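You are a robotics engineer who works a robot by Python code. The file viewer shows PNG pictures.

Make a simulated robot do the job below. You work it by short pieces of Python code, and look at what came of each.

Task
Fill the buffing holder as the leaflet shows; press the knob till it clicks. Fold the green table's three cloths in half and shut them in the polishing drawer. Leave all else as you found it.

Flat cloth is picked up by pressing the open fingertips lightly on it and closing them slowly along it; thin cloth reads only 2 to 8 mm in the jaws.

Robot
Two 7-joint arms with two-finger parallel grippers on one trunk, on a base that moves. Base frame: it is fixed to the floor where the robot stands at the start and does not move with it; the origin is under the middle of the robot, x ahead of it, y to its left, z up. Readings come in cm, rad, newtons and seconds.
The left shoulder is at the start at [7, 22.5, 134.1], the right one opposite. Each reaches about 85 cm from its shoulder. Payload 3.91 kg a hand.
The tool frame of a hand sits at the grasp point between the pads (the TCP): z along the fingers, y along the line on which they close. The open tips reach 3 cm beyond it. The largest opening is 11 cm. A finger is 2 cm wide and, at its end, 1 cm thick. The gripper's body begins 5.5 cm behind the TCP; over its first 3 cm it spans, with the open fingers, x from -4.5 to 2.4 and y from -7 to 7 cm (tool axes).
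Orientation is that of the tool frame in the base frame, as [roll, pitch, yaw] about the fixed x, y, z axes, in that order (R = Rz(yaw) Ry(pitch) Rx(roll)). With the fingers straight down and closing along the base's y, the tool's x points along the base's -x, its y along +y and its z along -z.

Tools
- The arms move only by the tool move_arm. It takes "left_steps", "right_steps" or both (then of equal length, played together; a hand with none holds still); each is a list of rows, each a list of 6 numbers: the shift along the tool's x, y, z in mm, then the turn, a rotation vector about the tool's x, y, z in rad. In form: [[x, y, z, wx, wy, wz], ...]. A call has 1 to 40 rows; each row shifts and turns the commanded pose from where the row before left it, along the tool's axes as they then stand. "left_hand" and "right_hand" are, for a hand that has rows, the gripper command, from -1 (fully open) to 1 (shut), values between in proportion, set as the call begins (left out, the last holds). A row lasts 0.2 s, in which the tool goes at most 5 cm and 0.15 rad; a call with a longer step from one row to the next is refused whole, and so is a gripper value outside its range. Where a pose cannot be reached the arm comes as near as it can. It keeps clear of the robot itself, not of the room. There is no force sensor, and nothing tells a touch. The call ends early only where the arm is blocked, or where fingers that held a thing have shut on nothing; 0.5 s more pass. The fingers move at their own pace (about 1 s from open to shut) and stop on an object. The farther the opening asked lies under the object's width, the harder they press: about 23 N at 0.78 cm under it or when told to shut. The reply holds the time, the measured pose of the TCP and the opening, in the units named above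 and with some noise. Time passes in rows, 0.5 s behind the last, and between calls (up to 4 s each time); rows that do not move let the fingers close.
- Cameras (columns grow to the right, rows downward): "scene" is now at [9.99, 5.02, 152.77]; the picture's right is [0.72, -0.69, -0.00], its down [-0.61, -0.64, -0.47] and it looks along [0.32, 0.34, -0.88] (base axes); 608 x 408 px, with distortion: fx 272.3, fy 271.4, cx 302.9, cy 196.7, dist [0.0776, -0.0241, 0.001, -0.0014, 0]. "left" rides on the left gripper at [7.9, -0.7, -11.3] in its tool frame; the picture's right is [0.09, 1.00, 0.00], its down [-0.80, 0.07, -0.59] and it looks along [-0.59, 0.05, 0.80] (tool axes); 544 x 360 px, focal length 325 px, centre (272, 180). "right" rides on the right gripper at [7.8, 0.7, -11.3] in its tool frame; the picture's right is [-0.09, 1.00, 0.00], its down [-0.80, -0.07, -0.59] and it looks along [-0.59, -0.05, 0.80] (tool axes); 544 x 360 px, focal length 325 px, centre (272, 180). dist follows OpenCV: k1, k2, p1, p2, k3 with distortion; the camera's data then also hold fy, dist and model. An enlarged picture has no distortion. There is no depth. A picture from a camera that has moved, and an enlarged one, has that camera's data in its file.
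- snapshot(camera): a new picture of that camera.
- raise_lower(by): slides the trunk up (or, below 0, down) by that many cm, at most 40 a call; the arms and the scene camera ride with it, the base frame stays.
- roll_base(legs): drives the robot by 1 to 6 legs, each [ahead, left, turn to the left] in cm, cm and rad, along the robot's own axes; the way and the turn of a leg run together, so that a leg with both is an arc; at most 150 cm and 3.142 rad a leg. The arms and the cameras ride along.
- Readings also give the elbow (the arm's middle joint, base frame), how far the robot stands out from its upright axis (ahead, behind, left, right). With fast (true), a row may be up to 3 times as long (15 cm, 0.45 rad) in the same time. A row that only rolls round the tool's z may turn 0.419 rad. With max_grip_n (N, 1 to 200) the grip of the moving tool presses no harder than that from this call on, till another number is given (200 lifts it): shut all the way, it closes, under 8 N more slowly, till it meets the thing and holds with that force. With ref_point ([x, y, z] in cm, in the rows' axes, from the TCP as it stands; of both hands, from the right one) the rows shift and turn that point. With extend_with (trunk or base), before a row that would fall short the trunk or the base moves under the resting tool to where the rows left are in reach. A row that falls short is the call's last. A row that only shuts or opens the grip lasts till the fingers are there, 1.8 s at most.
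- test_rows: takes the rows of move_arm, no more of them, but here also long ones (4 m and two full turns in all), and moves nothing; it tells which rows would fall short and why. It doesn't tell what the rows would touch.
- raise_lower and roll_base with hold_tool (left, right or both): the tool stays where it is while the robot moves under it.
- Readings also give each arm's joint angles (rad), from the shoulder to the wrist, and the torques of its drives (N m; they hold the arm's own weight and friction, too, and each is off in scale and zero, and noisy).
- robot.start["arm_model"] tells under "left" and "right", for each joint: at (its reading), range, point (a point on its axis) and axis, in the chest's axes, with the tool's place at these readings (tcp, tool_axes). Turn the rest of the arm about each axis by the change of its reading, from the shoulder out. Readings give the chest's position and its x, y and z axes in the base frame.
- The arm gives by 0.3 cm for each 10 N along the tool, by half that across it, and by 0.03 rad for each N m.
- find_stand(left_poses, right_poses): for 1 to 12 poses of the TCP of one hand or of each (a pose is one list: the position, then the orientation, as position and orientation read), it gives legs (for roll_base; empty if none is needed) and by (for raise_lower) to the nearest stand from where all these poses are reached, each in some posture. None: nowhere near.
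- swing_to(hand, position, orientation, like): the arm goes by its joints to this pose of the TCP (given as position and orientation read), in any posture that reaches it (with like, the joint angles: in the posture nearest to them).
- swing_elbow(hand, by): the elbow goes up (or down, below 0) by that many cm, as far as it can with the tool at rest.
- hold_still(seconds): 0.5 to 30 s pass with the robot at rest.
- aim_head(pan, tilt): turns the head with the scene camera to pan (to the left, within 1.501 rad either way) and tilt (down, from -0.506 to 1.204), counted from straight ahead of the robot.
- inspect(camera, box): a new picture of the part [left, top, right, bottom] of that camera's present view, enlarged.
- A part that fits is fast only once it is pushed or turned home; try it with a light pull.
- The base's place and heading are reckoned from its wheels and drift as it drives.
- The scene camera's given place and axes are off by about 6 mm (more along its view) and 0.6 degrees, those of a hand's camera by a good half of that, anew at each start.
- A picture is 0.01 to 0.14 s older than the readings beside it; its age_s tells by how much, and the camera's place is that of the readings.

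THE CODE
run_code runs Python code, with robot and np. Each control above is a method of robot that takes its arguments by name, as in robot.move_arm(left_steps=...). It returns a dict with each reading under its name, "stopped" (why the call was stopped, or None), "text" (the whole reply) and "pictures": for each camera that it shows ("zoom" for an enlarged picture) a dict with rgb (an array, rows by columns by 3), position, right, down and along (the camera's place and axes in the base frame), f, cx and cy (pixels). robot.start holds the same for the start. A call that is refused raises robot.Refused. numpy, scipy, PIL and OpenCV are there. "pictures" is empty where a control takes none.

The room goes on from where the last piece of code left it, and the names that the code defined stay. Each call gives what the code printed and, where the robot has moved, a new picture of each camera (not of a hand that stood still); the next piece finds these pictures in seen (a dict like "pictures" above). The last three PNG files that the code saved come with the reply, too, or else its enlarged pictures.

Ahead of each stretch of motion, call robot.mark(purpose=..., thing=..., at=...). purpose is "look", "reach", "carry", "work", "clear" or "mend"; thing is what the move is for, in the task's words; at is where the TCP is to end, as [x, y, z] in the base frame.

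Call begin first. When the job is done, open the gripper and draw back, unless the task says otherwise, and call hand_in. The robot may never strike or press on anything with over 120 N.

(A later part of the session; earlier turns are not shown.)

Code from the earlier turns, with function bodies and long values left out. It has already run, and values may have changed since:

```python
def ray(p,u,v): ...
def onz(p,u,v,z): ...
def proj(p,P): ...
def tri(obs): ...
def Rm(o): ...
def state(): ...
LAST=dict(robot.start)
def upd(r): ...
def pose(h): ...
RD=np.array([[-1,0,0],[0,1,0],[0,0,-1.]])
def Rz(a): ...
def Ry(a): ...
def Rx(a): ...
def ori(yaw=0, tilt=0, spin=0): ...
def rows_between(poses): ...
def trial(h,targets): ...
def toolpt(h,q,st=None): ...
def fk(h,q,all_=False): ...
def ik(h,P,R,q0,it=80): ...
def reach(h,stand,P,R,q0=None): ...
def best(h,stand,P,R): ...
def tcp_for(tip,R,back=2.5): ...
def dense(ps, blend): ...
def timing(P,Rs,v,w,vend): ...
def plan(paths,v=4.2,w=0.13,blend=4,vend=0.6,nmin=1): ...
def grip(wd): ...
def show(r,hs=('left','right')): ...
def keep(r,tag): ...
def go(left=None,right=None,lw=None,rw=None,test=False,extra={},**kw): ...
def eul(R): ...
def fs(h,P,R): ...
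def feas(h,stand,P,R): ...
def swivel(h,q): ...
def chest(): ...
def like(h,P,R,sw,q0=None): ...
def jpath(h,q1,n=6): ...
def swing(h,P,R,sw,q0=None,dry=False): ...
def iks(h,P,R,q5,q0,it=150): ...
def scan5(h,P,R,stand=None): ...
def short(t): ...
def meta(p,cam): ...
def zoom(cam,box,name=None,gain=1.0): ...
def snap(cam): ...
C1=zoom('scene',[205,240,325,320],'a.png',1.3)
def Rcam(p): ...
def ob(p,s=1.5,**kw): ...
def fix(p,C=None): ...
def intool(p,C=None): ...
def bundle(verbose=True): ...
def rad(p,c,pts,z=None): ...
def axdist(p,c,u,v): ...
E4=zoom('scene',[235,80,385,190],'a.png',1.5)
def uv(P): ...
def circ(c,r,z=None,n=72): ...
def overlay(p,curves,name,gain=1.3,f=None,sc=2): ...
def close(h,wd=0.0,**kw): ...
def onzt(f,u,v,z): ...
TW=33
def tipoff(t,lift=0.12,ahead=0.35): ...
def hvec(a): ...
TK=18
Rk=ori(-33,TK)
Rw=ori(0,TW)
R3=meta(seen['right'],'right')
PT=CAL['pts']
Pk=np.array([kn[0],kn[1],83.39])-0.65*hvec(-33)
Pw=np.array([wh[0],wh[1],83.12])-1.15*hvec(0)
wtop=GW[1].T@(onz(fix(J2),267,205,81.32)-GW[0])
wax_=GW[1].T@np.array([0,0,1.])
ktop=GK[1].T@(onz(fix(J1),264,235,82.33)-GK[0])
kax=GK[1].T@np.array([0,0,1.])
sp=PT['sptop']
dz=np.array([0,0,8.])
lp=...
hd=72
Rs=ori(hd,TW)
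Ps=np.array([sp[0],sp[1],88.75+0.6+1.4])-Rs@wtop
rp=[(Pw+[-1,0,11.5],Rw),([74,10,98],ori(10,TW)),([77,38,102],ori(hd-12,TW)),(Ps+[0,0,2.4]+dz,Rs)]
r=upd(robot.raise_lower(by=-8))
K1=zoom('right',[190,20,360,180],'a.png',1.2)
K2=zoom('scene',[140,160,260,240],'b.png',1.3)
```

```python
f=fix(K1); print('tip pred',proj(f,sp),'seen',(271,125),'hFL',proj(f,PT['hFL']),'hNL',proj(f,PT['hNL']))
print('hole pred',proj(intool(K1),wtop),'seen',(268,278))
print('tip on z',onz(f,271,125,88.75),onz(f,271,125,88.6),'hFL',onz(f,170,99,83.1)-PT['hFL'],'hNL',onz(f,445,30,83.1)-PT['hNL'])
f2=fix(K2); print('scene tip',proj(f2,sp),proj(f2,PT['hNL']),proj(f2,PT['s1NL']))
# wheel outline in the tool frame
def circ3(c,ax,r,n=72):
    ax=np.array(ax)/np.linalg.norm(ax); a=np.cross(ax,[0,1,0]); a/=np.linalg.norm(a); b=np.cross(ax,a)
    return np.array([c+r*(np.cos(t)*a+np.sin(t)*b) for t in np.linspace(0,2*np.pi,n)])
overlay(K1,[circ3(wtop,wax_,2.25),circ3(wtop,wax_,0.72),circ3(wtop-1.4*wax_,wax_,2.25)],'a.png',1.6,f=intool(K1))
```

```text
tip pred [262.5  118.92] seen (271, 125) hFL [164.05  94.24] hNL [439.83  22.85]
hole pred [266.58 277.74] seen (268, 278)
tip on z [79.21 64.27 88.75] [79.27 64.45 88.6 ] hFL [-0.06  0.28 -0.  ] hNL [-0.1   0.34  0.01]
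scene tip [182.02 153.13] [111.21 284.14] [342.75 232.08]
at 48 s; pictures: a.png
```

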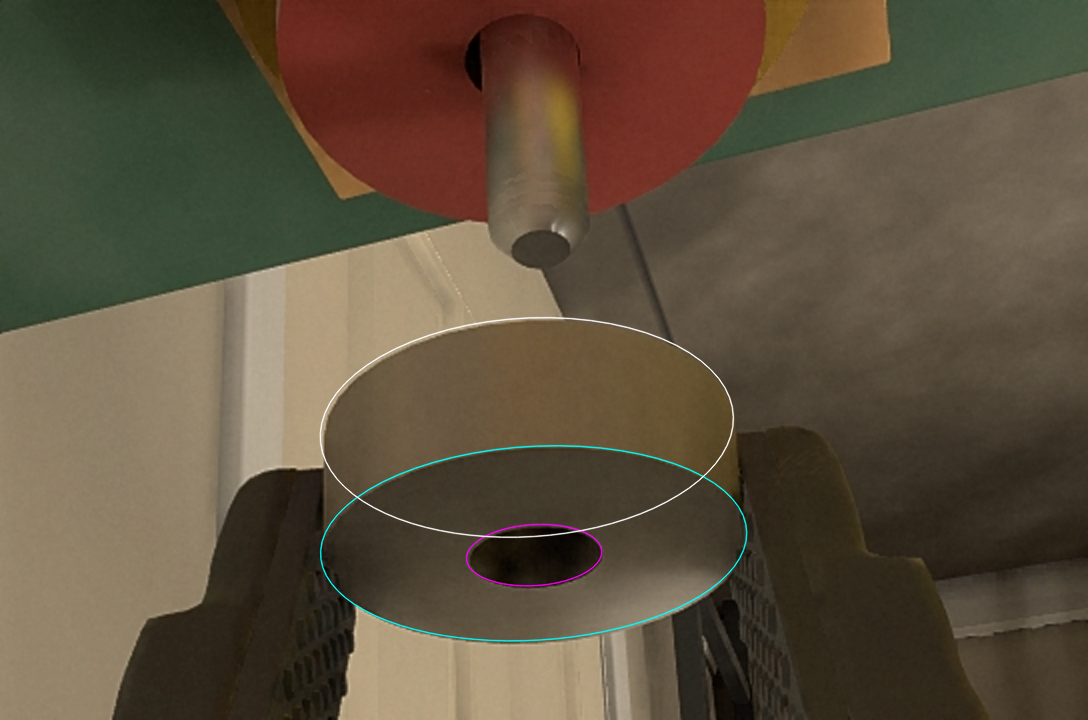

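```python
wt=wtop+[0,0.02,0]; tgt=np.array([79.2,64.15,0])
def wp(z): return tgt+[0,0,z]-Rs@wt
rp=[(wp(91.0),Rs),(wp(87.5),Rs)]
r=go(right=rp,v=1.0,vend=0.3,blend=0.5)
K3=zoom('right',[190,40,360,200],'a.png',1.4); print(LAST['right_joint torques'])
```

```text
right [78.86, 63.1, 89.29] [-3.14, 0.574, -1.887] w 4.29 q [0.892, -0.234, -1.255, 1.117, -0.916, -0.658, 1.075] el [66.0, 20.89, 108.6]
t 49.7 stopped None chest [36.74, 34.97, 126.1]
 err right [ 0.   -0.02 -0.03] [-0.0023, -0.0007, -0.0029]
[9.75, -6.02, 4.88, 5.82, 0.44, 0.03, 0.02]
at 50 s; pictures: scene, right, a.png
```

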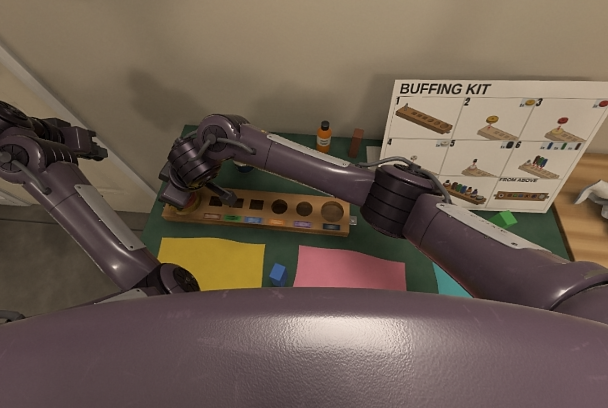

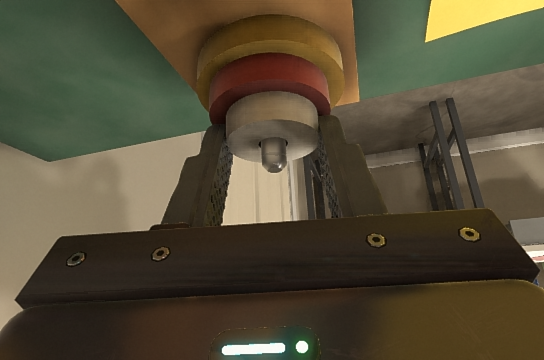

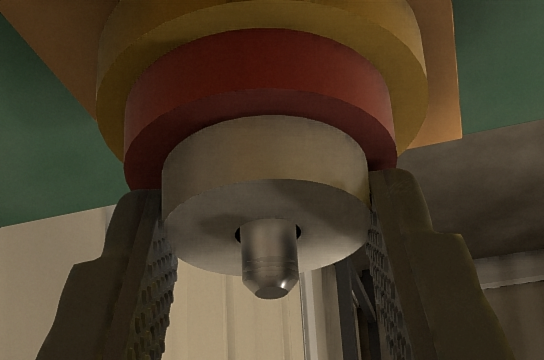

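```python
ft=intool(R3)
for u,v in ((61,236),(488,209),(16,303),(538,272)):
    o,d=ray(ft,u,v); print(o+d*(2.4-o[0])/d[0], o+d*(-5.5-o[2])/d[2])
def boxc(x0,x1,y0,y1,z0,z1):
    a=[[x0,y0],[x1,y0],[x1,y1],[x0,y1],[x0,y0]]
    return [np.array([[*q,z0] for q in a]),np.array([[*q,z1] for q in a])]+[np.array([[*q,z0],[*q,z1]]) for q in a[:4]]
def handcurves(p,h):
    P,R=p['tool'][h]; cs=boxc(-4.5,2.4,-5.3,5.3,-5.5,-10.5)
    cs+=[circ([0,0,z],4.3) for z in (-11,-14)]
    return [c@R.T+P for c in cs]
overlay(K2,handcurves(K2,'right'),'a.png',1.4,sc=2)
overlay(E4,handcurves(E4,'left'),'b.png',1.6,sc=2)
overlay(C1,handcurves(C1,'left'),'c.png',1.6,sc=2)
```

```text
[ 2.4  -5.19 -5.68] [ 2.23 -5.37 -5.5 ]
[ 2.4   5.22 -5.73] [ 2.17  5.41 -5.5 ]
[ 2.4  -5.13 -7.56] [-0.53 -8.23 -5.5 ]
[ 2.4   5.21 -7.52] [-0.45  7.56 -5.5 ]
at 50 s; pictures: a.png, b.png, c.png
```

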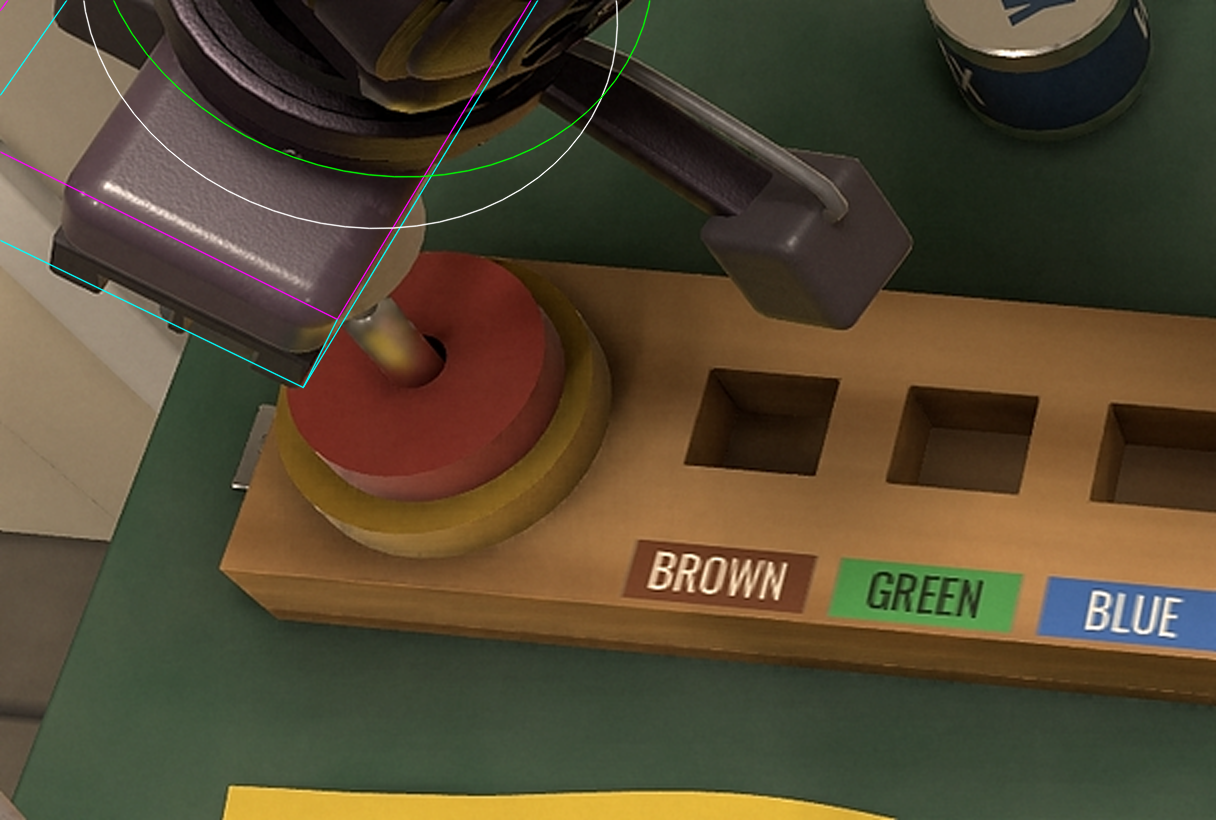

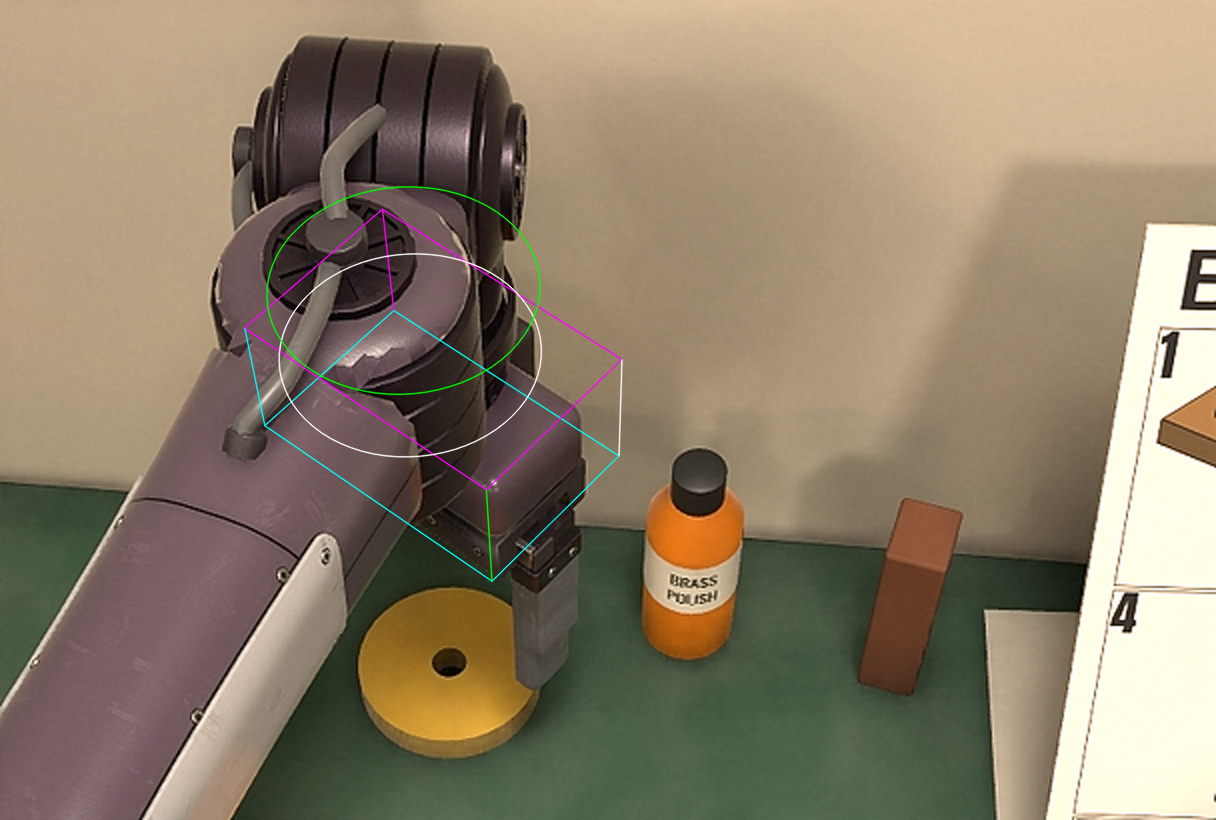

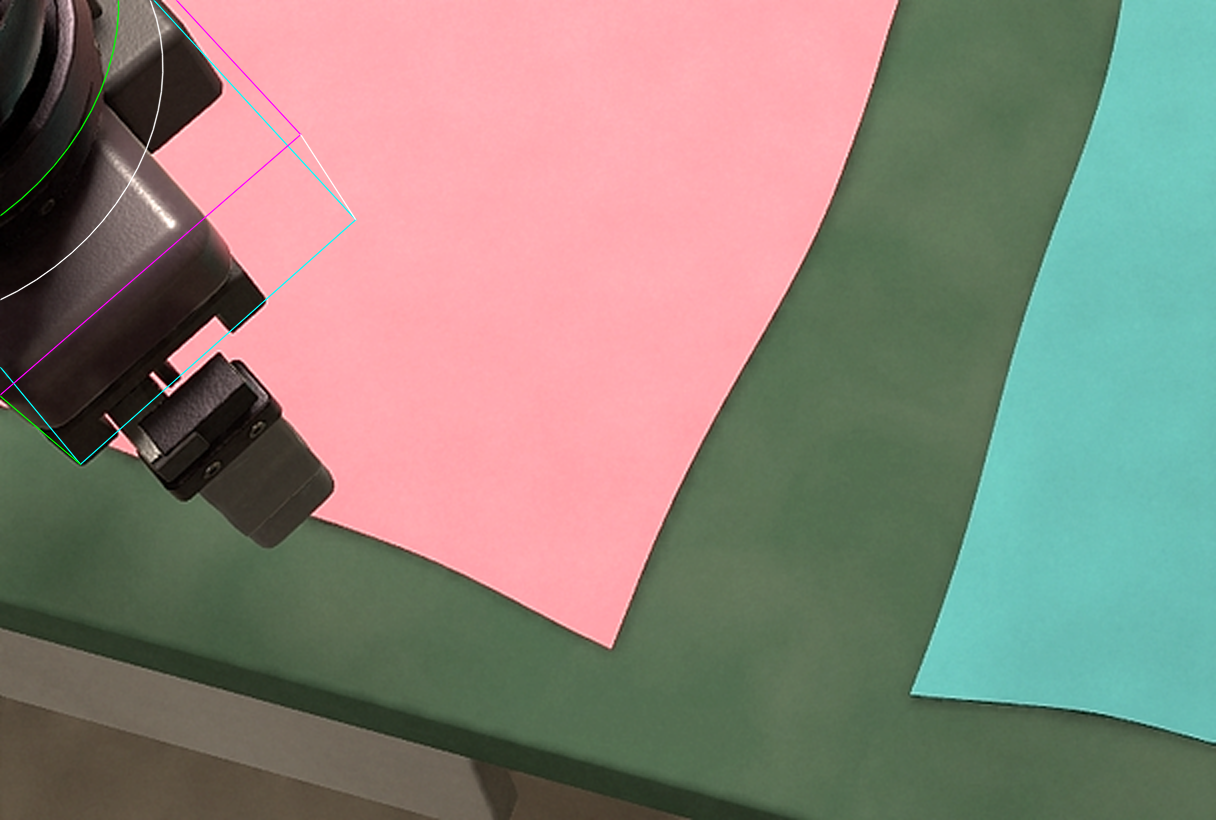

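```python
def boxpts(x0,x1,y0,y1,z0,z1,st=1.0):
    g=[np.linspace(a,b,max(2,int(round(abs(b-a)/st))+1)) for a,b in ((x0,x1),(y0,y1),(z0,z1))]
    P=np.array(np.meshgrid(*g)).reshape(3,-1).T
    m=np.zeros(len(P),bool)
    for k,(a,b) in enumerate(((x0,x1),(y0,y1),(z0,z1))): m|=np.isclose(P[:,k],a)|np.isclose(P[:,k],b)
    return P[m]
def handpts(h,w):
    s=-1 if h=='left' else 1; L=[boxpts(-2.4,2.4,-5.3,5.3,-11,-5.5),boxpts(-4.5,-2.4,-2,2,-11,-6),boxpts(6.7,10,s*.7-1.5,s*.7+1.5,-14,-10.5),boxpts(3,7,-1,1,-14,-11.5)]
    for sg in (-1,1):
        a,b=sorted((sg*w/2,sg*(w/2+1))); L.append(boxpts(-1,1,a,b,0,3))
        a,b=sorted((sg*w/2,sg*(w/2+1.6))); L.append(boxpts(-1.2,1.2,a,b,-5.5,0))
    L+=[circ([0,0,z],3.9,n=20) for z in (-11,-13,-15)]
    return np.vstack(L)
def cylpts(c,ax,r,hl):
    ax=ax/np.linalg.norm(ax); a=np.cross(ax,[0.3,0.5,0.8]); a/=np.linalg.norm(a); b=np.cross(ax,a)
    return np.array([c+ax*s+r*(np.cos(t)*a+np.sin(t)*b) for s in np.linspace(-hl,hl,max(3,int(hl))) for t in np.linspace(0,6.283,16,endpoint=False)])
def armpts(h,q,c=None,Rc=None):
    if c is None: c,Rc=chest()
    p,R,pts,axs=fk(h,q,True)
    L=[cylpts(pts[5],axs[5],3.9,5.0),cylpts(pts[4],axs[4],4.4,5.0),cylpts((pts[3]+pts[4])/2,pts[4]-pts[3],4.6,14),cylpts(pts[3],axs[3],5.5,6)]
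    return np.vstack(L)@Rc.T+c
def sd_cyl(P,c,r,z1):
    d=np.hypot(P[:,0]-c[0],P[:,1]-c[1])-r; e=P[:,2]-z1
    return np.where((d<0)&(e<0),np.maximum(d,e),np.hypot(np.maximum(d,0),np.maximum(e,0)))
def sd_leaf(P):
    BL=PT['lfBL']; a=PT['lfTL']-BL; b=PT['lfTR']-PT['lfTL']; la=np.linalg.norm(a); a=a/la; b=b-a*(a@b); lb=np.linalg.norm(b); b=b/lb; n=np.cross(a,b)
    Q=(P-BL)@np.array([a,b,n]).T; d=np.abs(Q-[la/2,lb/2,0])-[la/2,lb/2,0.6]
    return np.linalg.norm(np.maximum(d,0),axis=1)+np.minimum(d.max(1),0)
def clear(P,bottle=True):
    o=dict(wall=(99-(P[:,0]*0.9945-P[:,1]*0.1045)).min(),leaf=sd_leaf(P).min())
    if bottle: o['bottle']=min(sd_cyl(P,PT['brass'],2,88).min(),sd_cyl(P,PT['brass'],1.05,90.1).min())
    return o
for n in ('brFL','brFR','brNR','brNL','lfBL','lfTL','lfTR','brass'): print(n,PT[n])
bc=np.mean([PT[n] for n in ('brFL','brFR','brNR','brNL')],0); d=PT['brFL']+PT['brFR']-PT['brNL']-PT['brNR']; e=PT['brFL']+PT['brNL']-PT['brFR']-PT['brNR']
print(bc,np.degrees(np.arctan2(d[1],d[0])),np.degrees(np.arctan2(e[1],e[0]))-90,np.linalg.norm(d)/2,np.linalg.norm(e)/2)
out=[]
for h in ('right','left'):
  for hd,w,sp_ in [(y,4.0,0) for y in (-20,-30,-40)]+[(y,4.6,s) for y in (-110,-120) for s in (0,180)]:
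    for t in (10,20,30,40,50):
        R=ori(hd,t,sp_); P=np.array([bc[0],bc[1],87.3])-R[:,2]*1.5
        hc=clear(handpts(h,w)@R.T+P)
        bq=None
        for q5 in (-0.9,-0.45,0,0.45):
            q,er=like(h,P,R,q5,[0.6,0,0,1,0,-1.2,0])
            if er<0.1:
                ac=clear(armpts(h,q))
                if bq is None or min(ac.values())>min(bq[1].values()): bq=(q,ac)
        if bq: print(h,hd,t,sp_,{k:round(float(v),1) for k,v in hc.items()},{k:round(float(v),1) for k,v in bq[1].items()},bq[0])
```

```text
brFL [97.38 21.26 88.98]
brFR [96.54 19.1  89.16]
brNR [93.78 20.   89.05]
brNL [94.78 22.14 88.76]
lfBL [79.09 17.36 80.32]
lfTL [ 94.15  16.68 106.31]
lfTR [ 92.03 -25.4  106.33]
brass [97.93 29.18 90.15]
[95.62 20.62 88.99] -18.444052241015523 -23.218936337220967 2.8245322526716055 2.350447874223717
right -20 10 0 {'wall': 2.5, 'leaf': 0.0, 'bottle': 3.3} {'wall': 5.6, 'leaf': -0.1, 'bottle': 13.8} [ 0.48  0.   -0.36  1.37  0.45 -1.7   0.24]
right -20 20 0 {'wall': 3.9, 'leaf': 0.1, 'bottle': 3.3} {'wall': 7.3, 'leaf': 1.2, 'bottle': 14.2} [ 0.38  0.09 -0.38  1.52  0.   -1.57  0.71]
right -20 30 0 {'wall': 3.8, 'leaf': 0.1, 'bottle': 3.3} {'wall': 9.7, 'leaf': 3.1, 'bottle': 15.1} [ 0.42  0.28 -0.53  1.58 -0.45 -1.44  1.3 ]
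right -20 40 0 {'wall': 3.7, 'leaf': 0.4, 'bottle': 3.3} {'wall': 12.7, 'leaf': 5.0, 'bottle': 15.2} [ 0.47  0.45 -0.85  1.65  0.   -1.35  1.18]
right -20 50 0 {'wall': 3.6, 'leaf': 0.7, 'bottle': 3.3} {'wall': 13.9, 'leaf': 6.7, 'bottle': 14.1} [ 1.23  0.52 -1.73  1.59 -0.9  -1.15  2.71]
right -30 10 0 {'wall': 2.4, 'leaf': 0.4, 'bottle': 3.1} {'wall': 5.4, 'leaf': 0.3, 'bottle': 13.5} [ 0.49  0.01 -0.4   1.35  0.45 -1.71  0.43]
right -30 20 0 {'wall': 3.5, 'leaf': 0.2, 'bottle': 3.0} {'wall': 8.0, 'leaf': 1.9, 'bottle': 13.4} [ 0.45  0.11 -0.54  1.46  0.45 -1.61  0.56]
right -30 30 0 {'wall': 3.4, 'leaf': 0.8, 'bottle': 3.0} {'wall': 9.5, 'leaf': 4.0, 'bottle': 13.9} [ 0.44  0.27 -0.65  1.55  0.   -1.53  1.12]
right -30 40 0 {'wall': 3.3, 'leaf': 1.3, 'bottle': 3.0} {'wall': 12.7, 'leaf': 5.9, 'bottle': 13.6} [ 0.53  0.38 -0.98  1.57  0.45 -1.46  0.98]
right -30 50 0 {'wall': 3.2, 'leaf': 1.7, 'bottle': 3.0} {'wall': 14.7, 'leaf': 6.8, 'bottle': 14.1} [ 0.72  0.49 -1.33  1.57  0.45 -1.45  1.27]
right -40 10 0 {'wall': 2.1, 'leaf': 0.5, 'bottle': 3.0} {'wall': 5.0, 'leaf': 0.8, 'bottle': 13.3} [ 0.52  0.02 -0.42  1.33  0.45 -1.73  0.63]
right -40 20 0 {'wall': 3.2, 'leaf': 0.9, 'bottle': 2.9} {'wall': 7.3, 'leaf': 2.7, 'bottle': 12.9} [ 0.49  0.12 -0.6   1.41  0.45 -1.66  0.77]
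right -40 30 0 {'wall': 3.0, 'leaf': 1.6, 'bottle': 2.8} {'wall': 9.5, 'leaf': 5.0, 'bottle': 12.7} [ 0.53  0.24 -0.81  1.47  0.45 -1.6   0.95]
right -40 40 0 {'wall': 2.9, 'leaf': 2.1, 'bottle': 2.6} {'wall': 11.6, 'leaf': 6.3, 'bottle': 12.7} [ 0.62  0.35 -1.06  1.49  0.45 -1.58  1.16]
right -40 50 0 {'wall': 2.9, 'leaf': 2.6, 'bottle': 2.5} {'wall': 13.4, 'leaf': 6.9, 'bottle': 12.9} [ 0.78  0.41 -1.36  1.48  0.45 -1.59  1.39]
right -110 10 0 {'wall': -0.2, 'leaf': 2.7, 'bottle': 5.6} {'wall': 1.2, 'leaf': 2.1, 'bottle': 11.5} [ 0.66 -0.02 -0.45  1.1   0.45 -1.86  1.83]
right -110 20 0 {'wall': -0.7, 'leaf': 4.7, 'bottle': 4.3} {'wall': 0.0, 'leaf': 4.2, 'bottle': 9.9} [ 0.76 -0.02 -0.61  0.95  0.45 -1.91  1.9 ]
right -110 30 0 {'wall': -1.1, 'leaf': 6.0, 'bottle': 3.0} {'wall': -1.0, 'leaf': 6.3, 'bottle': 8.5} [ 0.86 -0.07 -0.75  0.75  0.45 -1.94  1.93]
right -110 40 0 {'wall': -1.5, 'leaf': 7.4, 'bottle': 1.8} {'wall': -1.8, 'leaf': 8.6, 'bottle': 7.2} [ 0.98 -0.2  -0.85  0.43  0.45 -1.91  1.95]
right -110 10 180 {'wall': -0.2, 'leaf': -0.6, 'bottle': 4.3} {'wall': 1.2, 'leaf': 2.1, 'bottle': 11.5} [ 0.66 -0.02 -0.45  1.1   0.45 -1.86 -1.31]
right -110 20 180 {'wall': -0.7, 'leaf': -0.4, 'bottle': 2.9} {'wall': 0.0, 'leaf': 4.2, 'bottle': 9.9} [ 0.76 -0.02 -0.61  0.95  0.45 -1.91 -1.24]
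right -110 30 180 {'wall': -1.1, 'leaf': 1.9, 'bottle': 1.5} {'wall': -1.0, 'leaf': 6.3, 'bottle': 8.5} [ 0.86 -0.07 -0.75  0.75  0.45 -1.94 -1.21]
right -110 40 180 {'wall': -1.5, 'leaf': 4.6, 'bottle': 0.1} {'wall': -1.8, 'leaf': 8.6, 'bottle': 7.2} [ 0.98 -0.2  -0.85  0.43  0.45 -1.91 -1.2 ]
right -120 10 0 {'wall': -1.0, 'leaf': 3.1, 'bottle': 5.2} {'wall': 0.7, 'leaf': 1.9, 'bottle': 11.4} [ 0.68 -0.03 -0.43  1.07  0.45 -1.87  1.99]
right -120 20 0 {'wall': -1.9, 'leaf': 4.9, 'bottle': 4.1} {'wall': -1.0, 'leaf': 4.1, 'bottle': 9.8} [ 0.79 -0.05 -0.56  0.88  0.45 -1.92  2.04]
right -120 30 0 {'wall': -2.6, 'leaf': 6.3, 'bottle': 2.8} {'wall': -2.5, 'leaf': 6.1, 'bottle': 8.4} [ 0.92 -0.12 -0.67  0.61  0.45 -1.93  2.06]
right -120 10 180 {'wall': -0.6, 'leaf': -0.5, 'bottle': 4.2} {'wall': 0.7, 'leaf': 1.9, 'bottle': 11.4} [ 0.68 -0.03 -0.43  1.07  0.45 -1.87 -1.15]
right -120 20 180 {'wall': -1.4, 'leaf': -0.1, 'bottle': 2.8} {'wall': -1.0, 'leaf': 4.1, 'bottle': 9.8} [ 0.79 -0.05 -0.56  0.88  0.45 -1.92 -1.1 ]
right -120 30 180 {'wall': -2.2, 'leaf': 2.1, 'bottle': 1.4} {'wall': -2.5, 'leaf': 6.1, 'bottle': 8.4} [ 0.92 -0.12 -0.67  0.61  0.45 -1.94 -1.09]
left -20 20 0 {'wall': 3.9, 'leaf': 0.1, 'bottle': 3.3} {'wall': 6.5, 'leaf': 3.5, 'bottle': 13.8} [ 0.72 -0.28 -0.64  0.93 -0.45 -1.31  0.81]
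left -20 30 0 {'wall': 3.8, 'leaf': 0.1, 'bottle': 3.3} {'wall': 9.7, 'leaf': 5.3, 'bottle': 14.3} [ 0.7  -0.14 -0.85  1.1  -0.45 -1.18  0.99]
left -20 40 0 {'wall': 3.7, 'leaf': 0.4, 'bottle': 3.3} {'wall': 12.7, 'leaf': 6.7, 'bottle': 14.1} [ 0.57 -0.08 -0.93  1.24  0.   -1.08  0.64]
left -20 50 0 {'wall': 3.6, 'leaf': 0.7, 'bottle': 3.3} {'wall': 15.1, 'leaf': 8.1, 'bottle': 14.8} [ 0.74  0.08 -1.28  1.3   0.   -0.94  1.04]
left -30 20 0 {'wall': 3.5, 'leaf': 0.2, 'bottle': 3.0} {'wall': 6.1, 'leaf': 4.2, 'bottle': 13.4} [ 0.69 -0.29 -0.57  0.95 -0.45 -1.3   0.58]
left -30 30 0 {'wall': 3.4, 'leaf': 0.8, 'bottle': 3.0} {'wall': 9.1, 'leaf': 6.4, 'bottle': 13.7} [ 0.63 -0.16 -0.73  1.13 -0.45 -1.15  0.71]
left -30 40 0 {'wall': 3.3, 'leaf': 1.3, 'bottle': 3.0} {'wall': 11.8, 'leaf': 7.9, 'bottle': 14.0} [ 0.73  0.04 -1.03  1.24 -0.45 -0.93  1.03]
left -30 50 0 {'wall': 3.2, 'leaf': 1.7, 'bottle': 3.0} {'wall': 14.3, 'leaf': 8.5, 'bottle': 13.0} [ 0.47 -0.   -0.9   1.33  0.   -0.83  0.47]
left -40 20 0 {'wall': 3.2, 'leaf': 0.9, 'bottle': 2.9} {'wall': 6.0, 'leaf': 4.6, 'bottle': 13.7} [ 0.87 -0.23 -0.67  0.8  -0.9  -1.1   0.9 ]
left -40 30 0 {'wall': 3.0, 'leaf': 1.6, 'bottle': 2.8} {'wall': 8.2, 'leaf': 7.0, 'bottle': 12.8} [ 0.57 -0.21 -0.57  1.13 -0.45 -1.15  0.4 ]
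left -40 40 0 {'wall': 2.9, 'leaf': 2.1, 'bottle': 2.6} {'wall': 10.7, 'leaf': 9.2, 'bottle': 12.5} [ 0.56 -0.05 -0.74  1.24 -0.45 -0.92  0.58]
at 50 s; pictures: none, as the robot has not moved
```

```python
def orir(hd,t,roll): return Rz(np.radians(hd))@Rx(np.radians(roll))@Ry(-np.radians(t))@RD
print(orir(0,0,-10)[:,2])
for hd,t,ro in ((-20,35,-8),(-26,35,-6),(-28,35,-8),(-28,40,-6),(-26,40,-8),(-30,40,-5),(-26,30,-8)):
    R=orir(hd,t,ro); P=np.array([bc[0],bc[1],87.0])-R[:,2]*1.3
    hc=clear(handpts('right',4.0)@R.T+P); q,er=like('right',P,R,0,[0.6,0,0,1,0,-1.2,0])
    print(hd,t,ro,{k:round(float(v),1) for k,v in hc.items()},{k:round(float(v),1) for k,v in clear(armpts('right',q)).items()},q,round(er,2))
Rb_=orir(-27,38,-7); Pb=np.array([bc[0],bc[1],87.0])-Rb_[:,2]*1.3
p0,_=pose('right')
rp=[(p0+[0,-1,5.5],Rs),([83,42,97],ori(30,35)),(Pb-Rb_[:,2]*12+[0,3,0],orir(-20,38,-4)),(Pb-Rb_[:,2]*6.5,Rb_)]
pss=go(right=rp+[(Pb,Rb_)],test=True)
for p,R in pss['right'][::2]: print(p,{k:round(float(v),1) for k,v in clear(handpts('right',5.5)@R.T+p).items()})
for hdk in (10,0,-10,-20):
    Rn=ori(hdk,TK); Pn=np.array([sp[0],sp[1],88.75+2.33+1.5])-Rn@ktop
    print(hdk); go(left=[(Pn+[1,4,1.5],Rn),(Pn,Rn),(Pn-[0,0,3.5],Rn)],test=True,blend=1)
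```

```text
[ 0.   -0.17 -0.98]
-20 35 -8 {'wall': 3.6, 'leaf': 1.6, 'bottle': 3.1} {'wall': 10.7, 'leaf': 4.5, 'bottle': 13.6} [ 0.51  0.36 -0.82  1.56  0.   -1.49  1.05] 0.01
-26 35 -6 {'wall': 3.4, 'leaf': 1.8, 'bottle': 3.0} {'wall': 10.3, 'leaf': 4.4, 'bottle': 13.3} [ 0.52  0.34 -0.83  1.53  0.   -1.52  1.16] 0.0
-28 35 -8 {'wall': 3.3, 'leaf': 2.2, 'bottle': 2.8} {'wall': 9.9, 'leaf': 4.4, 'bottle': 12.9} [ 0.56  0.33 -0.86  1.5   0.   -1.56  1.19] 0.0
-28 40 -6 {'wall': 3.2, 'leaf': 2.0, 'bottle': 2.9} {'wall': 11.4, 'leaf': 4.9, 'bottle': 13.3} [ 0.59  0.4  -0.98  1.54  0.   -1.51  1.31] 0.0
-26 40 -8 {'wall': 3.3, 'leaf': 2.1, 'bottle': 2.9} {'wall': 11.4, 'leaf': 5.0, 'bottle': 13.3} [ 0.6   0.4  -0.99  1.54  0.   -1.52  1.27] 0.0
-30 40 -5 {'wall': 3.2, 'leaf': 2.0, 'bottle': 2.9} {'wall': 11.3, 'leaf': 4.9, 'bottle': 13.2} [ 0.6   0.39 -0.98  1.53  0.   -1.52  1.35] 0.01
-26 30 -8 {'wall': 3.5, 'leaf': 2.0, 'bottle': 2.9} {'wall': 8.8, 'leaf': 3.9, 'bottle': 12.9} [ 0.51  0.27 -0.74  1.49  0.   -1.58  1.05] 0.01
rows 20 right hand would fall short: row 13, 14, 15 (row 13: joint 5, 7 at its end (1 is at the shoulder); short by 1.8 cm and 0.105 rad; another posture of the arm reaches the last pose; with extend_with the robot looks for a place from which the rows are in reach)
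[78.86 63.1  89.29] {'wall': 22.2, 'leaf': 32.4, 'bottle': 28.7}
[79.03 61.42 94.08] {'wall': 21.8, 'leaf': 31.7, 'bottle': 28.8}
[80.22 55.49 95.52] {'wall': 20.6, 'leaf': 29.1, 'bottle': 25.3}
[81.62 48.7  96.26] {'wall': 18.4, 'leaf': 24.9, 'bottle': 20.5}
[83.22 42.   96.92] {'wall': 16.4, 'leaf': 19.3, 'bottle': 14.9}
[84.7  38.11 97.12] {'wall': 15.0, 'leaf': 16.6, 'bottle': 11.6}
[86.37 34.28 97.23] {'wall': 13.6, 'leaf': 13.0, 'bottle': 9.6}
[88.03 30.51 97.22] {'wall': 11.6, 'leaf': 9.2, 'bottle': 8.3}
[90.43 25.73 95.04] {'wall': 8.2, 'leaf': 4.6, 'bottle': 4.0}
[93.44 22.2  90.37] {'wall': 4.7, 'leaf': 2.0, 'bottle': 2.6}
[94.96 21.1  88.02] {'wall': 3.0, 'leaf': 2.0, 'bottle': 2.2}
10
rows 8 left hand would fall short: row 4, 5 (row 4: the arm would meet the robot's body; short by 4.0 cm and 0.035 rad; the last pose is in reach with the trunk moved by -15.0 cm; with extend_with the robot looks for a place from which the rows are in reach)
0
rows 8 left hand would fall short: row 4, 5 (row 4: the arm would meet the robot's body; short by 1.0 cm and 0.017 rad; another posture of the arm reaches the last pose; with extend_with the robot looks for a place from which the rows are in reach)
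-10
rows 8 left hand would fall short: row 7 (row 7: the arm would meet the other arm; short by 1.2 cm and 0.0 rad; another posture of the arm reaches the last pose; with extend_with the robot looks for a place from which the rows are in reach)
-20
rows 8 every row is in reach
at 50 s; pictures: scene
```

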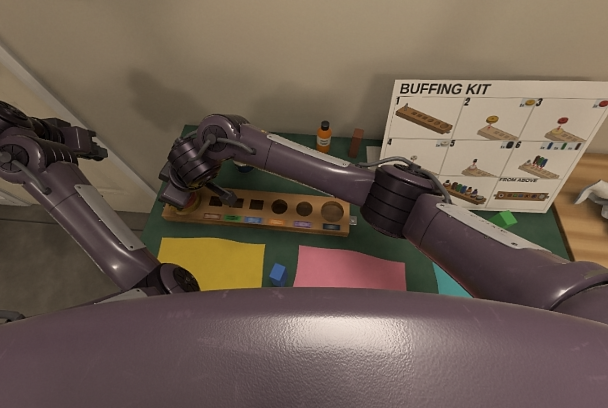

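```python
pre=(Pb-Rb_[:,2]*7,Rb_)
cands=[[(p0+[0,-1,5.5],Rs),([80,40,96],ori(60,30)),([84,28,97],ori(10,18)),pre],
[(p0+[0,-1,5.5],Rs),([80,44,96],ori(60,20)),([85,30,97],ori(-15,15)),pre],
[(p0+[0,-1,5.5],Rs),([78,35,96],ori(55,33)),([84,27,97],ori(20,25)),pre]]
for c in cands: go(right=c+[(Pb,Rb_)],test=True)
q,e=like('right',*pre,0,[0.6,0.3,-0.8,1.5,0,-1.5,1.1]); print(q,e)
q0,e=like('right',p0+[0,-1,5.5],Rs,-0.95); c,Rc=chest()
for s in np.linspace(0,1,8):
    qq=q0+(q-q0)*s; p,R=fk('right',qq); p=Rc@p+c; R=Rc@R
    print(p,R[:,2],{k:round(float(v),1) for k,v in clear(np.vstack([handpts('right',5.5)@R.T+p,armpts('right',qq)])).items()})
```

```text
rows 23 right hand would fall short: row 18, 19, 20 (row 18: joint 5, 7 at its end (1 is at the shoulder); short by 1.3 cm and 0.122 rad; another posture of the arm reaches the last pose; with extend_with the robot looks for a place from which the rows are in reach)
rows 23 right hand would fall short: row 16, 17, 18, 19 (row 16: joint 5, 7 at its end (1 is at the shoulder); short by 1.3 cm and 0.14 rad; another posture of the arm reaches the last pose; with extend_with the robot looks for a place from which the rows are in reach)
rows 23 right hand would fall short: row 18, 19, 20 (row 18: joint 5, 7 at its end (1 is at the shoulder); short by 0.5 cm and 0.07 rad; another posture of the arm reaches the last pose; with extend_with the robot looks for a place from which the rows are in reach)
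[ 0.57  0.38 -0.93  1.73  0.   -1.72  1.24] 3.0205378319421132e-05
[78.86 62.1  94.79] [ 0.17  0.52 -0.84] {'wall': 21.4, 'leaf': 18.4, 'bottle': 29.5}
[82.55 61.72 96.32] [ 0.32  0.57 -0.75] {'wall': 18.8, 'leaf': 17.9, 'bottle': 28.7}
[86.68 59.16 97.56] [ 0.49  0.54 -0.68] {'wall': 14.2, 'leaf': 17.7, 'bottle': 25.6}
[90.58 54.41 98.08] [ 0.63  0.43 -0.64] {'wall': 9.9, 'leaf': 16.7, 'bottle': 21.1}
[93.49 47.81 97.73] [ 0.72  0.25 -0.64] {'wall': 6.8, 'leaf': 15.6, 'bottle': 15.3}
[94.78 39.98 96.62] [ 0.73  0.04 -0.68] {'wall': 5.5, 'leaf': 14.3, 'bottle': 7.3}
[94.09 31.67 95.06] [ 0.66 -0.18 -0.73] {'wall': 5.6, 'leaf': 10.4, 'bottle': 3.1}
[91.43 23.66 93.49] [ 0.5  -0.37 -0.78] {'wall': 6.8, 'leaf': 3.1, 'bottle': 3.6}
at 50 s; pictures: scene
```

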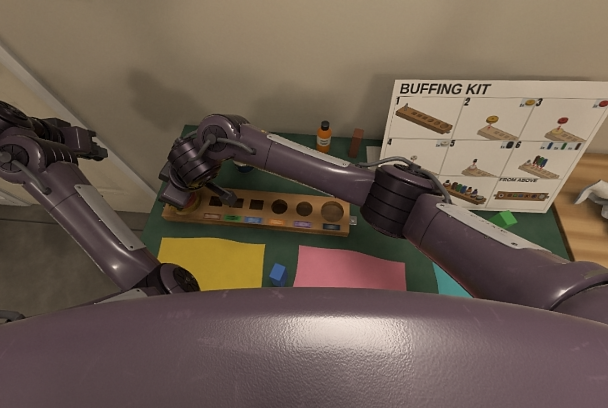

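```python
robot.mark(purpose='clear',thing='white buffing wheel',at=list(map(float,p0+[0,-1.5,6])))
r=close('right',5.4)
r=go(right=[(p0+[0,-0.3,3],Rs),(p0+[-0.5,-2.5,6],Rs)],blend=2)
P11=Pb-Rb_[:,2]*11
q,e=like('right',P11,Rb_,0,[0.6,0.3,-0.8,1.5,0,-1.5,1.1]); q0=np.array(LAST['right_joint angles']); c,Rc=chest(); mn=99
for s in np.linspace(0,1,12):
    qq=q0+(q-q0)*s; p,R=fk('right',qq); p=Rc@p+c; R=Rc@R
    mn=min(mn,min(clear(np.vstack([handpts('right',5.5)@R.T+p,armpts('right',qq)])).values()))
print(q,e,mn); assert mn>3.5
robot.mark(purpose='reach',thing='brown bar',at=list(map(float,Pb)))
r=upd(robot.swing_to(hand='right',position=P11.tolist(),orientation=eul(Rb_),like=q.tolist())); show(r,['right'])
```

```text
right [78.9, 62.99, 89.23] [3.142, 0.572, -1.887] w 5.38 q [0.892, -0.232, -1.255, 1.117, -0.918, -0.658, 1.075] el [66.0, 20.8, 108.5]
t 50.6 stopped None chest [36.74, 34.95, 126.1]
right [78.34, 60.61, 95.33] [3.142, 0.572, -1.887] w 5.38 q [0.918, -0.183, -1.129, 1.304, -1.15, -0.737, 1.241] el [66.9, 19.3, 109.11]
t 51.8 stopped None chest [36.74, 34.93, 126.1]
 err right [-0.02  0.01  0.04] [-0.0039, 0.0009, -0.0023]
[ 0.59  0.36 -0.93  1.82  0.   -1.83  1.24] 0.00019444456534446555 3.7195187234756815
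right [89.43, 25.06, 96.65] [-2.99, 0.655, 2.765] w 5.38 q [0.578, 0.361, -0.923, 1.827, -0.009, -1.834, 1.246] el [59.8, 3.0, 102.79]
t 54.4 stopped None chest [36.72, 34.78, 126.14]
at 54 s; pictures: scene, right
```

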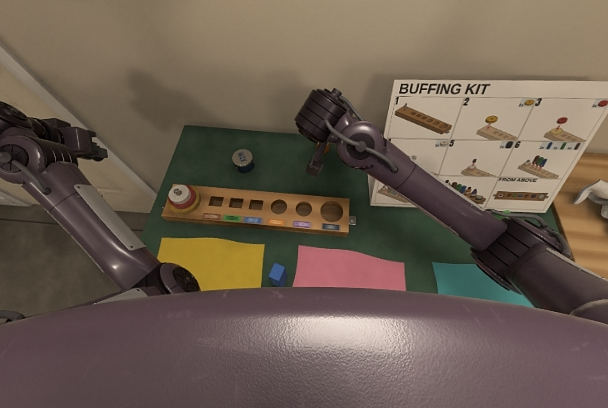

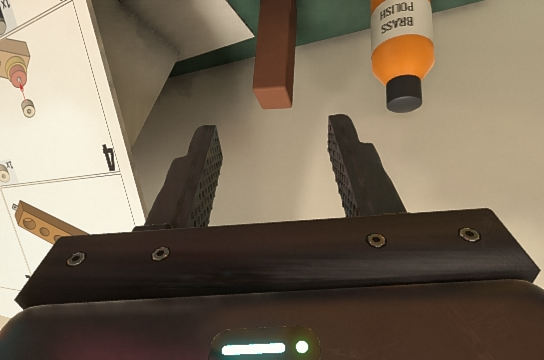

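```python
Rn=ori(-20,TK)
def kp(zb,c=None): 
    c=sp if c is None else c
    return np.array([c[0],c[1],zb+2.33])-Rn@ktop
robot.mark(purpose='carry',thing='knob',at=list(map(float,kp(87.3))))
r=go(left=[(kp(88.75+3)+[1.5,6,0.3],ori(-17,TK+2)),(kp(88.75+2.4),Rn)],blend=3)
M1=zoom('left',[200,40,350,190],'a.png',1.7); M2=zoom('right',[220,0,440,130],'b.png',1.2); M3=zoom('right',[60,0,300,200],'c.png',1.2)
print(LAST['left_joint torques'])
```

```text
left [78.6, 64.17, 94.55] [3.138, 0.311, 2.793] w 2.28 q [-0.058, -0.155, 0.297, 2.213, 0.201, -1.868, -0.853] el [43.6, 53.1, 96.4]
t 56.2 stopped None chest [36.67, 34.71, 126.12]
 err left [-0.05 -0.05 -0.02] [0.0043, 0.0018, 0.0016]
[8.1, 0.13, -1.06, 8.25, -0.36, -0.04, -0.12]
at 56 s; pictures: scene, left, a.png, b.png, c.png
```

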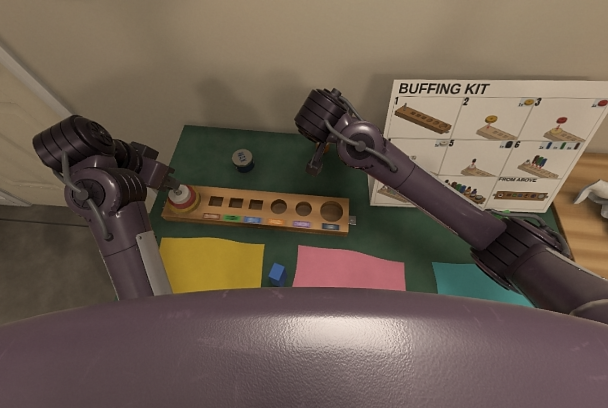

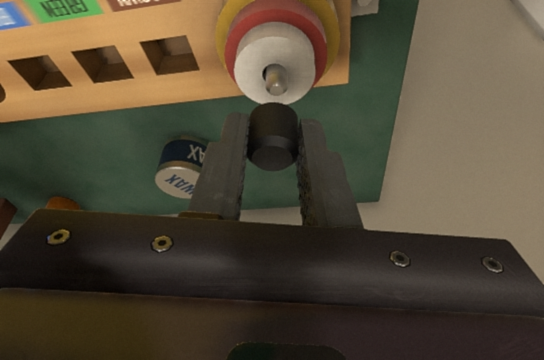

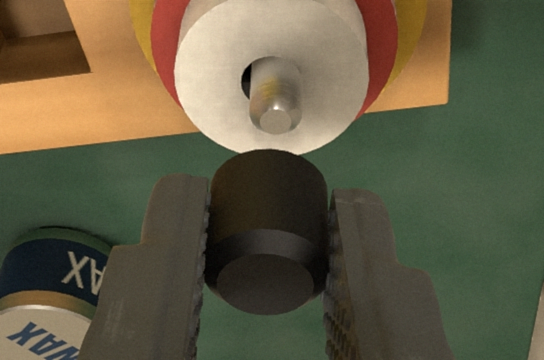

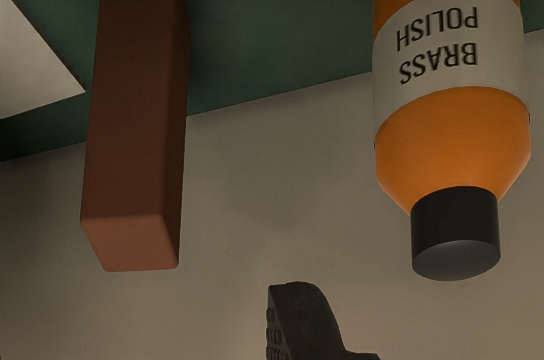

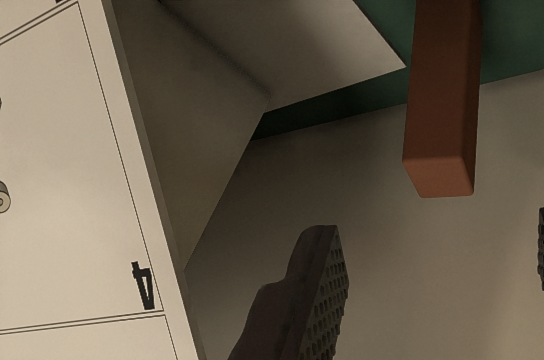

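```python
f=fix(M1); print('tip pred',proj(f,sp),onz(f,275,121,88.75)); print('knob pred',proj(intool(M1),ktop))
overlay(M1,[circ3(ktop,kax,0.9),circ3(ktop-0.3*kax,kax,1.2),circ3(ktop-2.33*kax,kax,1.2)],'a.png',1.8,f=intool(M1))
```

```text
tip pred [273.01 120.59] [79.32 64.03 88.75]
knob pred [265.29 283.24]
at 56 s; pictures: a.png
```

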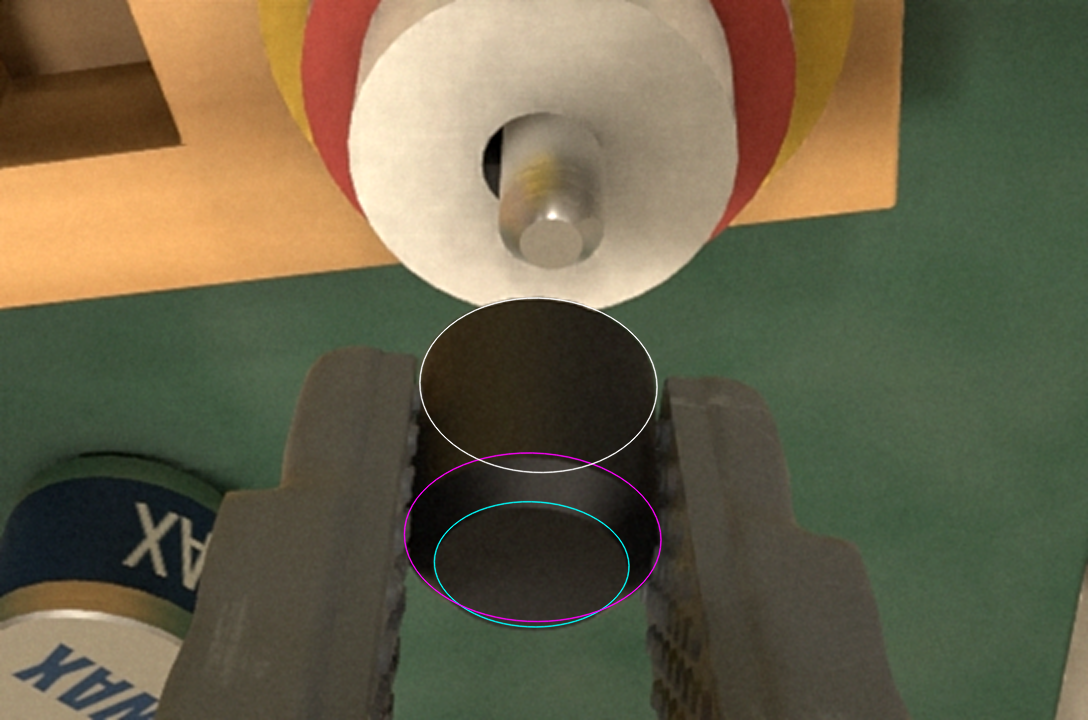

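```python
spk=np.array([79.32,64.02,88.75])
def force(h,t0):
    c,Rc=chest(); p,R,pts,axs=fk(h,LAST[h+'_joint angles'],True); J=np.cross(axs,(p-pts)/100)
    d=np.array(LAST[h+'_joint torques'])-t0
    return Rc@np.linalg.lstsq(J,d,rcond=None)[0]
robot.mark(purpose='work',thing='knob',at=list(map(float,kp(87.3,spk))))
r=go(left=[(kp(89.3,spk),Rn),(kp(88.2,spk),Rn)],v=1.0,vend=0.25,blend=0.3)
T0=np.array(LAST['left_joint torques']); print(T0)
M4=zoom('left',[200,40,350,190],'a.png',1.7)
```

```text
left [78.68, 64.25, 91.65] [-3.142, 0.311, 2.786] w 2.28 q [-0.091, -0.171, 0.291, 2.161, 0.272, -1.784, -0.937] el [42.6, 52.6, 96.5]
t 57.6 stopped None chest [36.66, 34.72, 126.15]
 err left [0.02 0.   0.03] [0.0015, 0.0028, -0.0064]
[ 7.4  -0.04 -0.57  8.07 -0.45  0.08 -0.15]
at 58 s; pictures: scene, left, a.png
```

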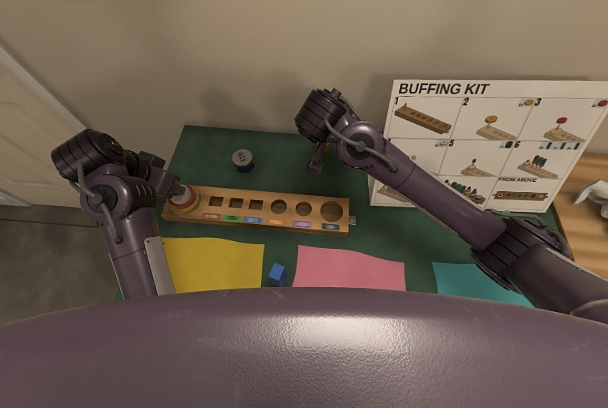

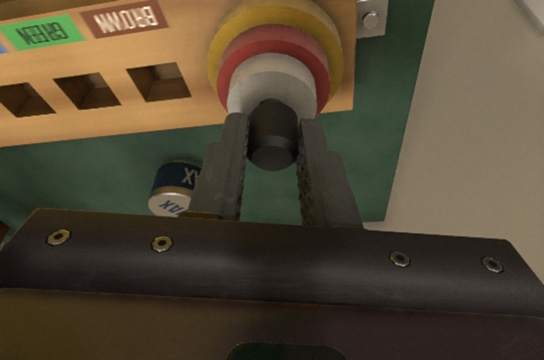

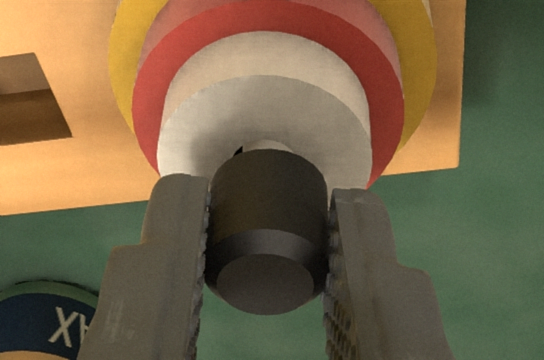

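```python
def nudge(h,d,n=3,**kw):
    p,R=pose(h); row=[*map(float,R.T@np.array(d,float)*10/n),0,0,0]
    r=upd(robot.move_arm(**{h+'_steps':[row]*n},**kw)); print(h,r[h+'_position'],'moved',np.array(r[h+'_position'])-p,'w',r[h+'_gripper_width'],'stopped',r['stopped'],'tq',r[h+'_joint torques']); return r
r=nudge('left',[0,0,-1.1],5); print('F',force('left',T0),'knob bottom',pose('left')[0][2]-(kp(0)[2]))
M5=zoom('left',[200,40,350,190],'a.png',1.7)
```

```text
left [78.66, 64.23, 91.2] moved [-0.02 -0.02 -0.45] w 2.28 stopped None tq [2.12, -0.66, 0.24, 1.97, -0.17, -0.34, -0.21]
F [  1.23   0.98 -16.3 ] knob bottom 87.78218375159784
at 59 s; pictures: scene, left, a.png
```

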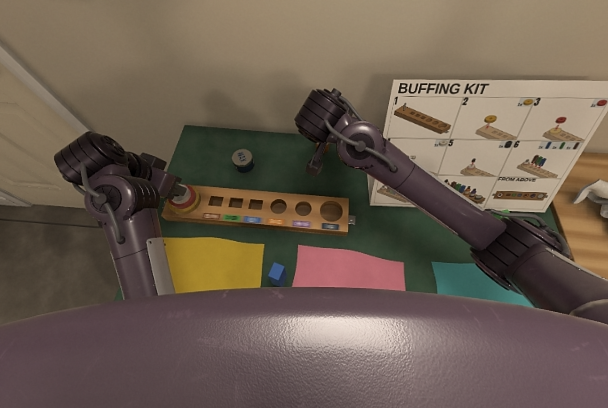

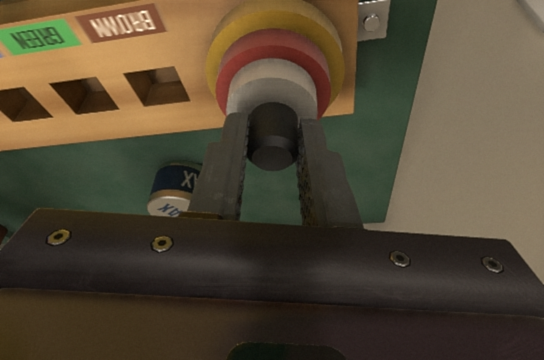

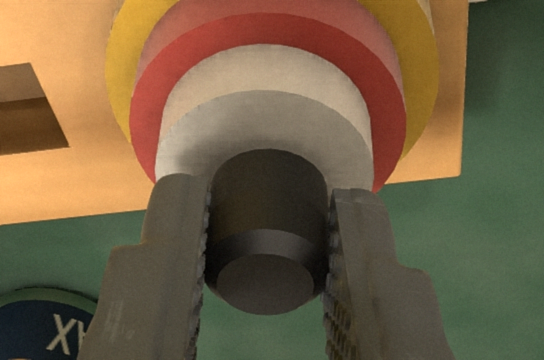

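```python
r=nudge('left',[0,0,-0.4],3); print('F',force('left',T0),'knob bottom',pose('left')[0][2]-(kp(0)[2]))
M6=zoom('left',[200,40,350,190],'a.png',1.7); M7=zoom('scene',[145,165,225,225],'b.png',1.4)
```

```text
left [78.69, 64.25, 91.1] moved [ 0.03  0.02 -0.1 ] w 2.28 stopped None tq [-1.4, -2.11, 0.05, -0.17, -0.27, -1.1, -0.22]
F [ -3.06  -1.74 -21.54] knob bottom 87.68218375159783
at 60 s; pictures: scene, a.png, b.png
```

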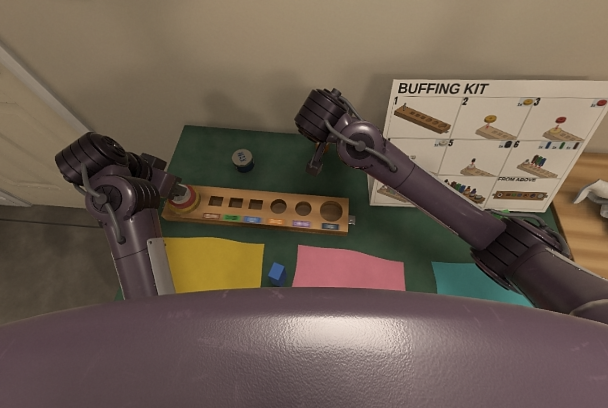

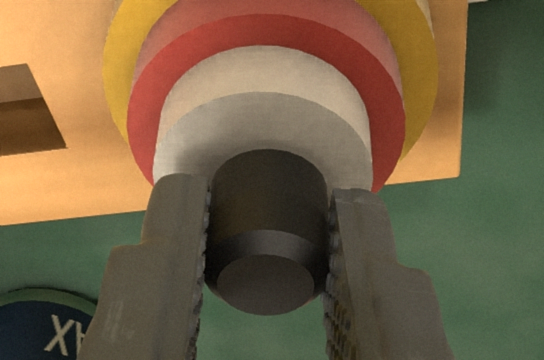

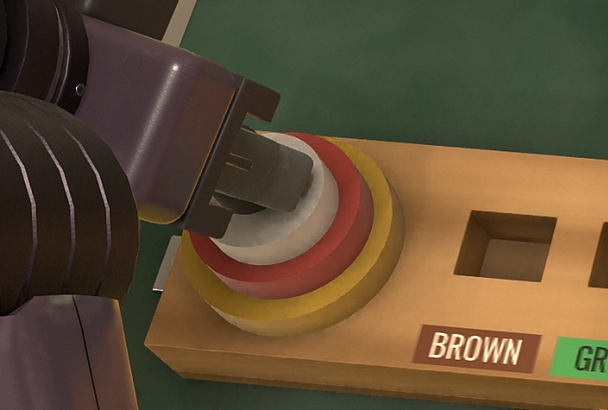

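```python
f=fix(M1)
for z in (87.1,87.3,87.5):
    a=onz(f,175,75,z); b=onz(f,369,82,z); c_=onz(f,270,155,z); cc=(a+b)/2; print(z,np.linalg.norm(a-b)/2,cc,np.linalg.norm(c_-cc))
r=nudge('left',[0,0,-0.4],3); print('F',force('left',T0),'knob bottom',pose('left')[0][2]-(kp(0)[2]))
M8=zoom('left',[200,40,350,190],'a.png',1.7)
```

```text
87.1 2.2775664890871665 [79.38 63.91 87.1 ] 2.318468727654259
87.3 2.2483888926733 [79.25 63.95 87.3 ] 2.288767138191211
87.5 2.219211296259428 [79.11 63.99 87.5 ] 2.2590655487281612
left [78.67, 64.25, 91.02] moved [-0.02  0.   -0.08] w 2.31 stopped None tq [-2.59, -2.62, 0.22, -3.34, -0.11, -1.42, -0.24]
F [  0.73  -1.76 -29.53] knob bottom 87.60218375159783
at 61 s; pictures: scene, a.png
```

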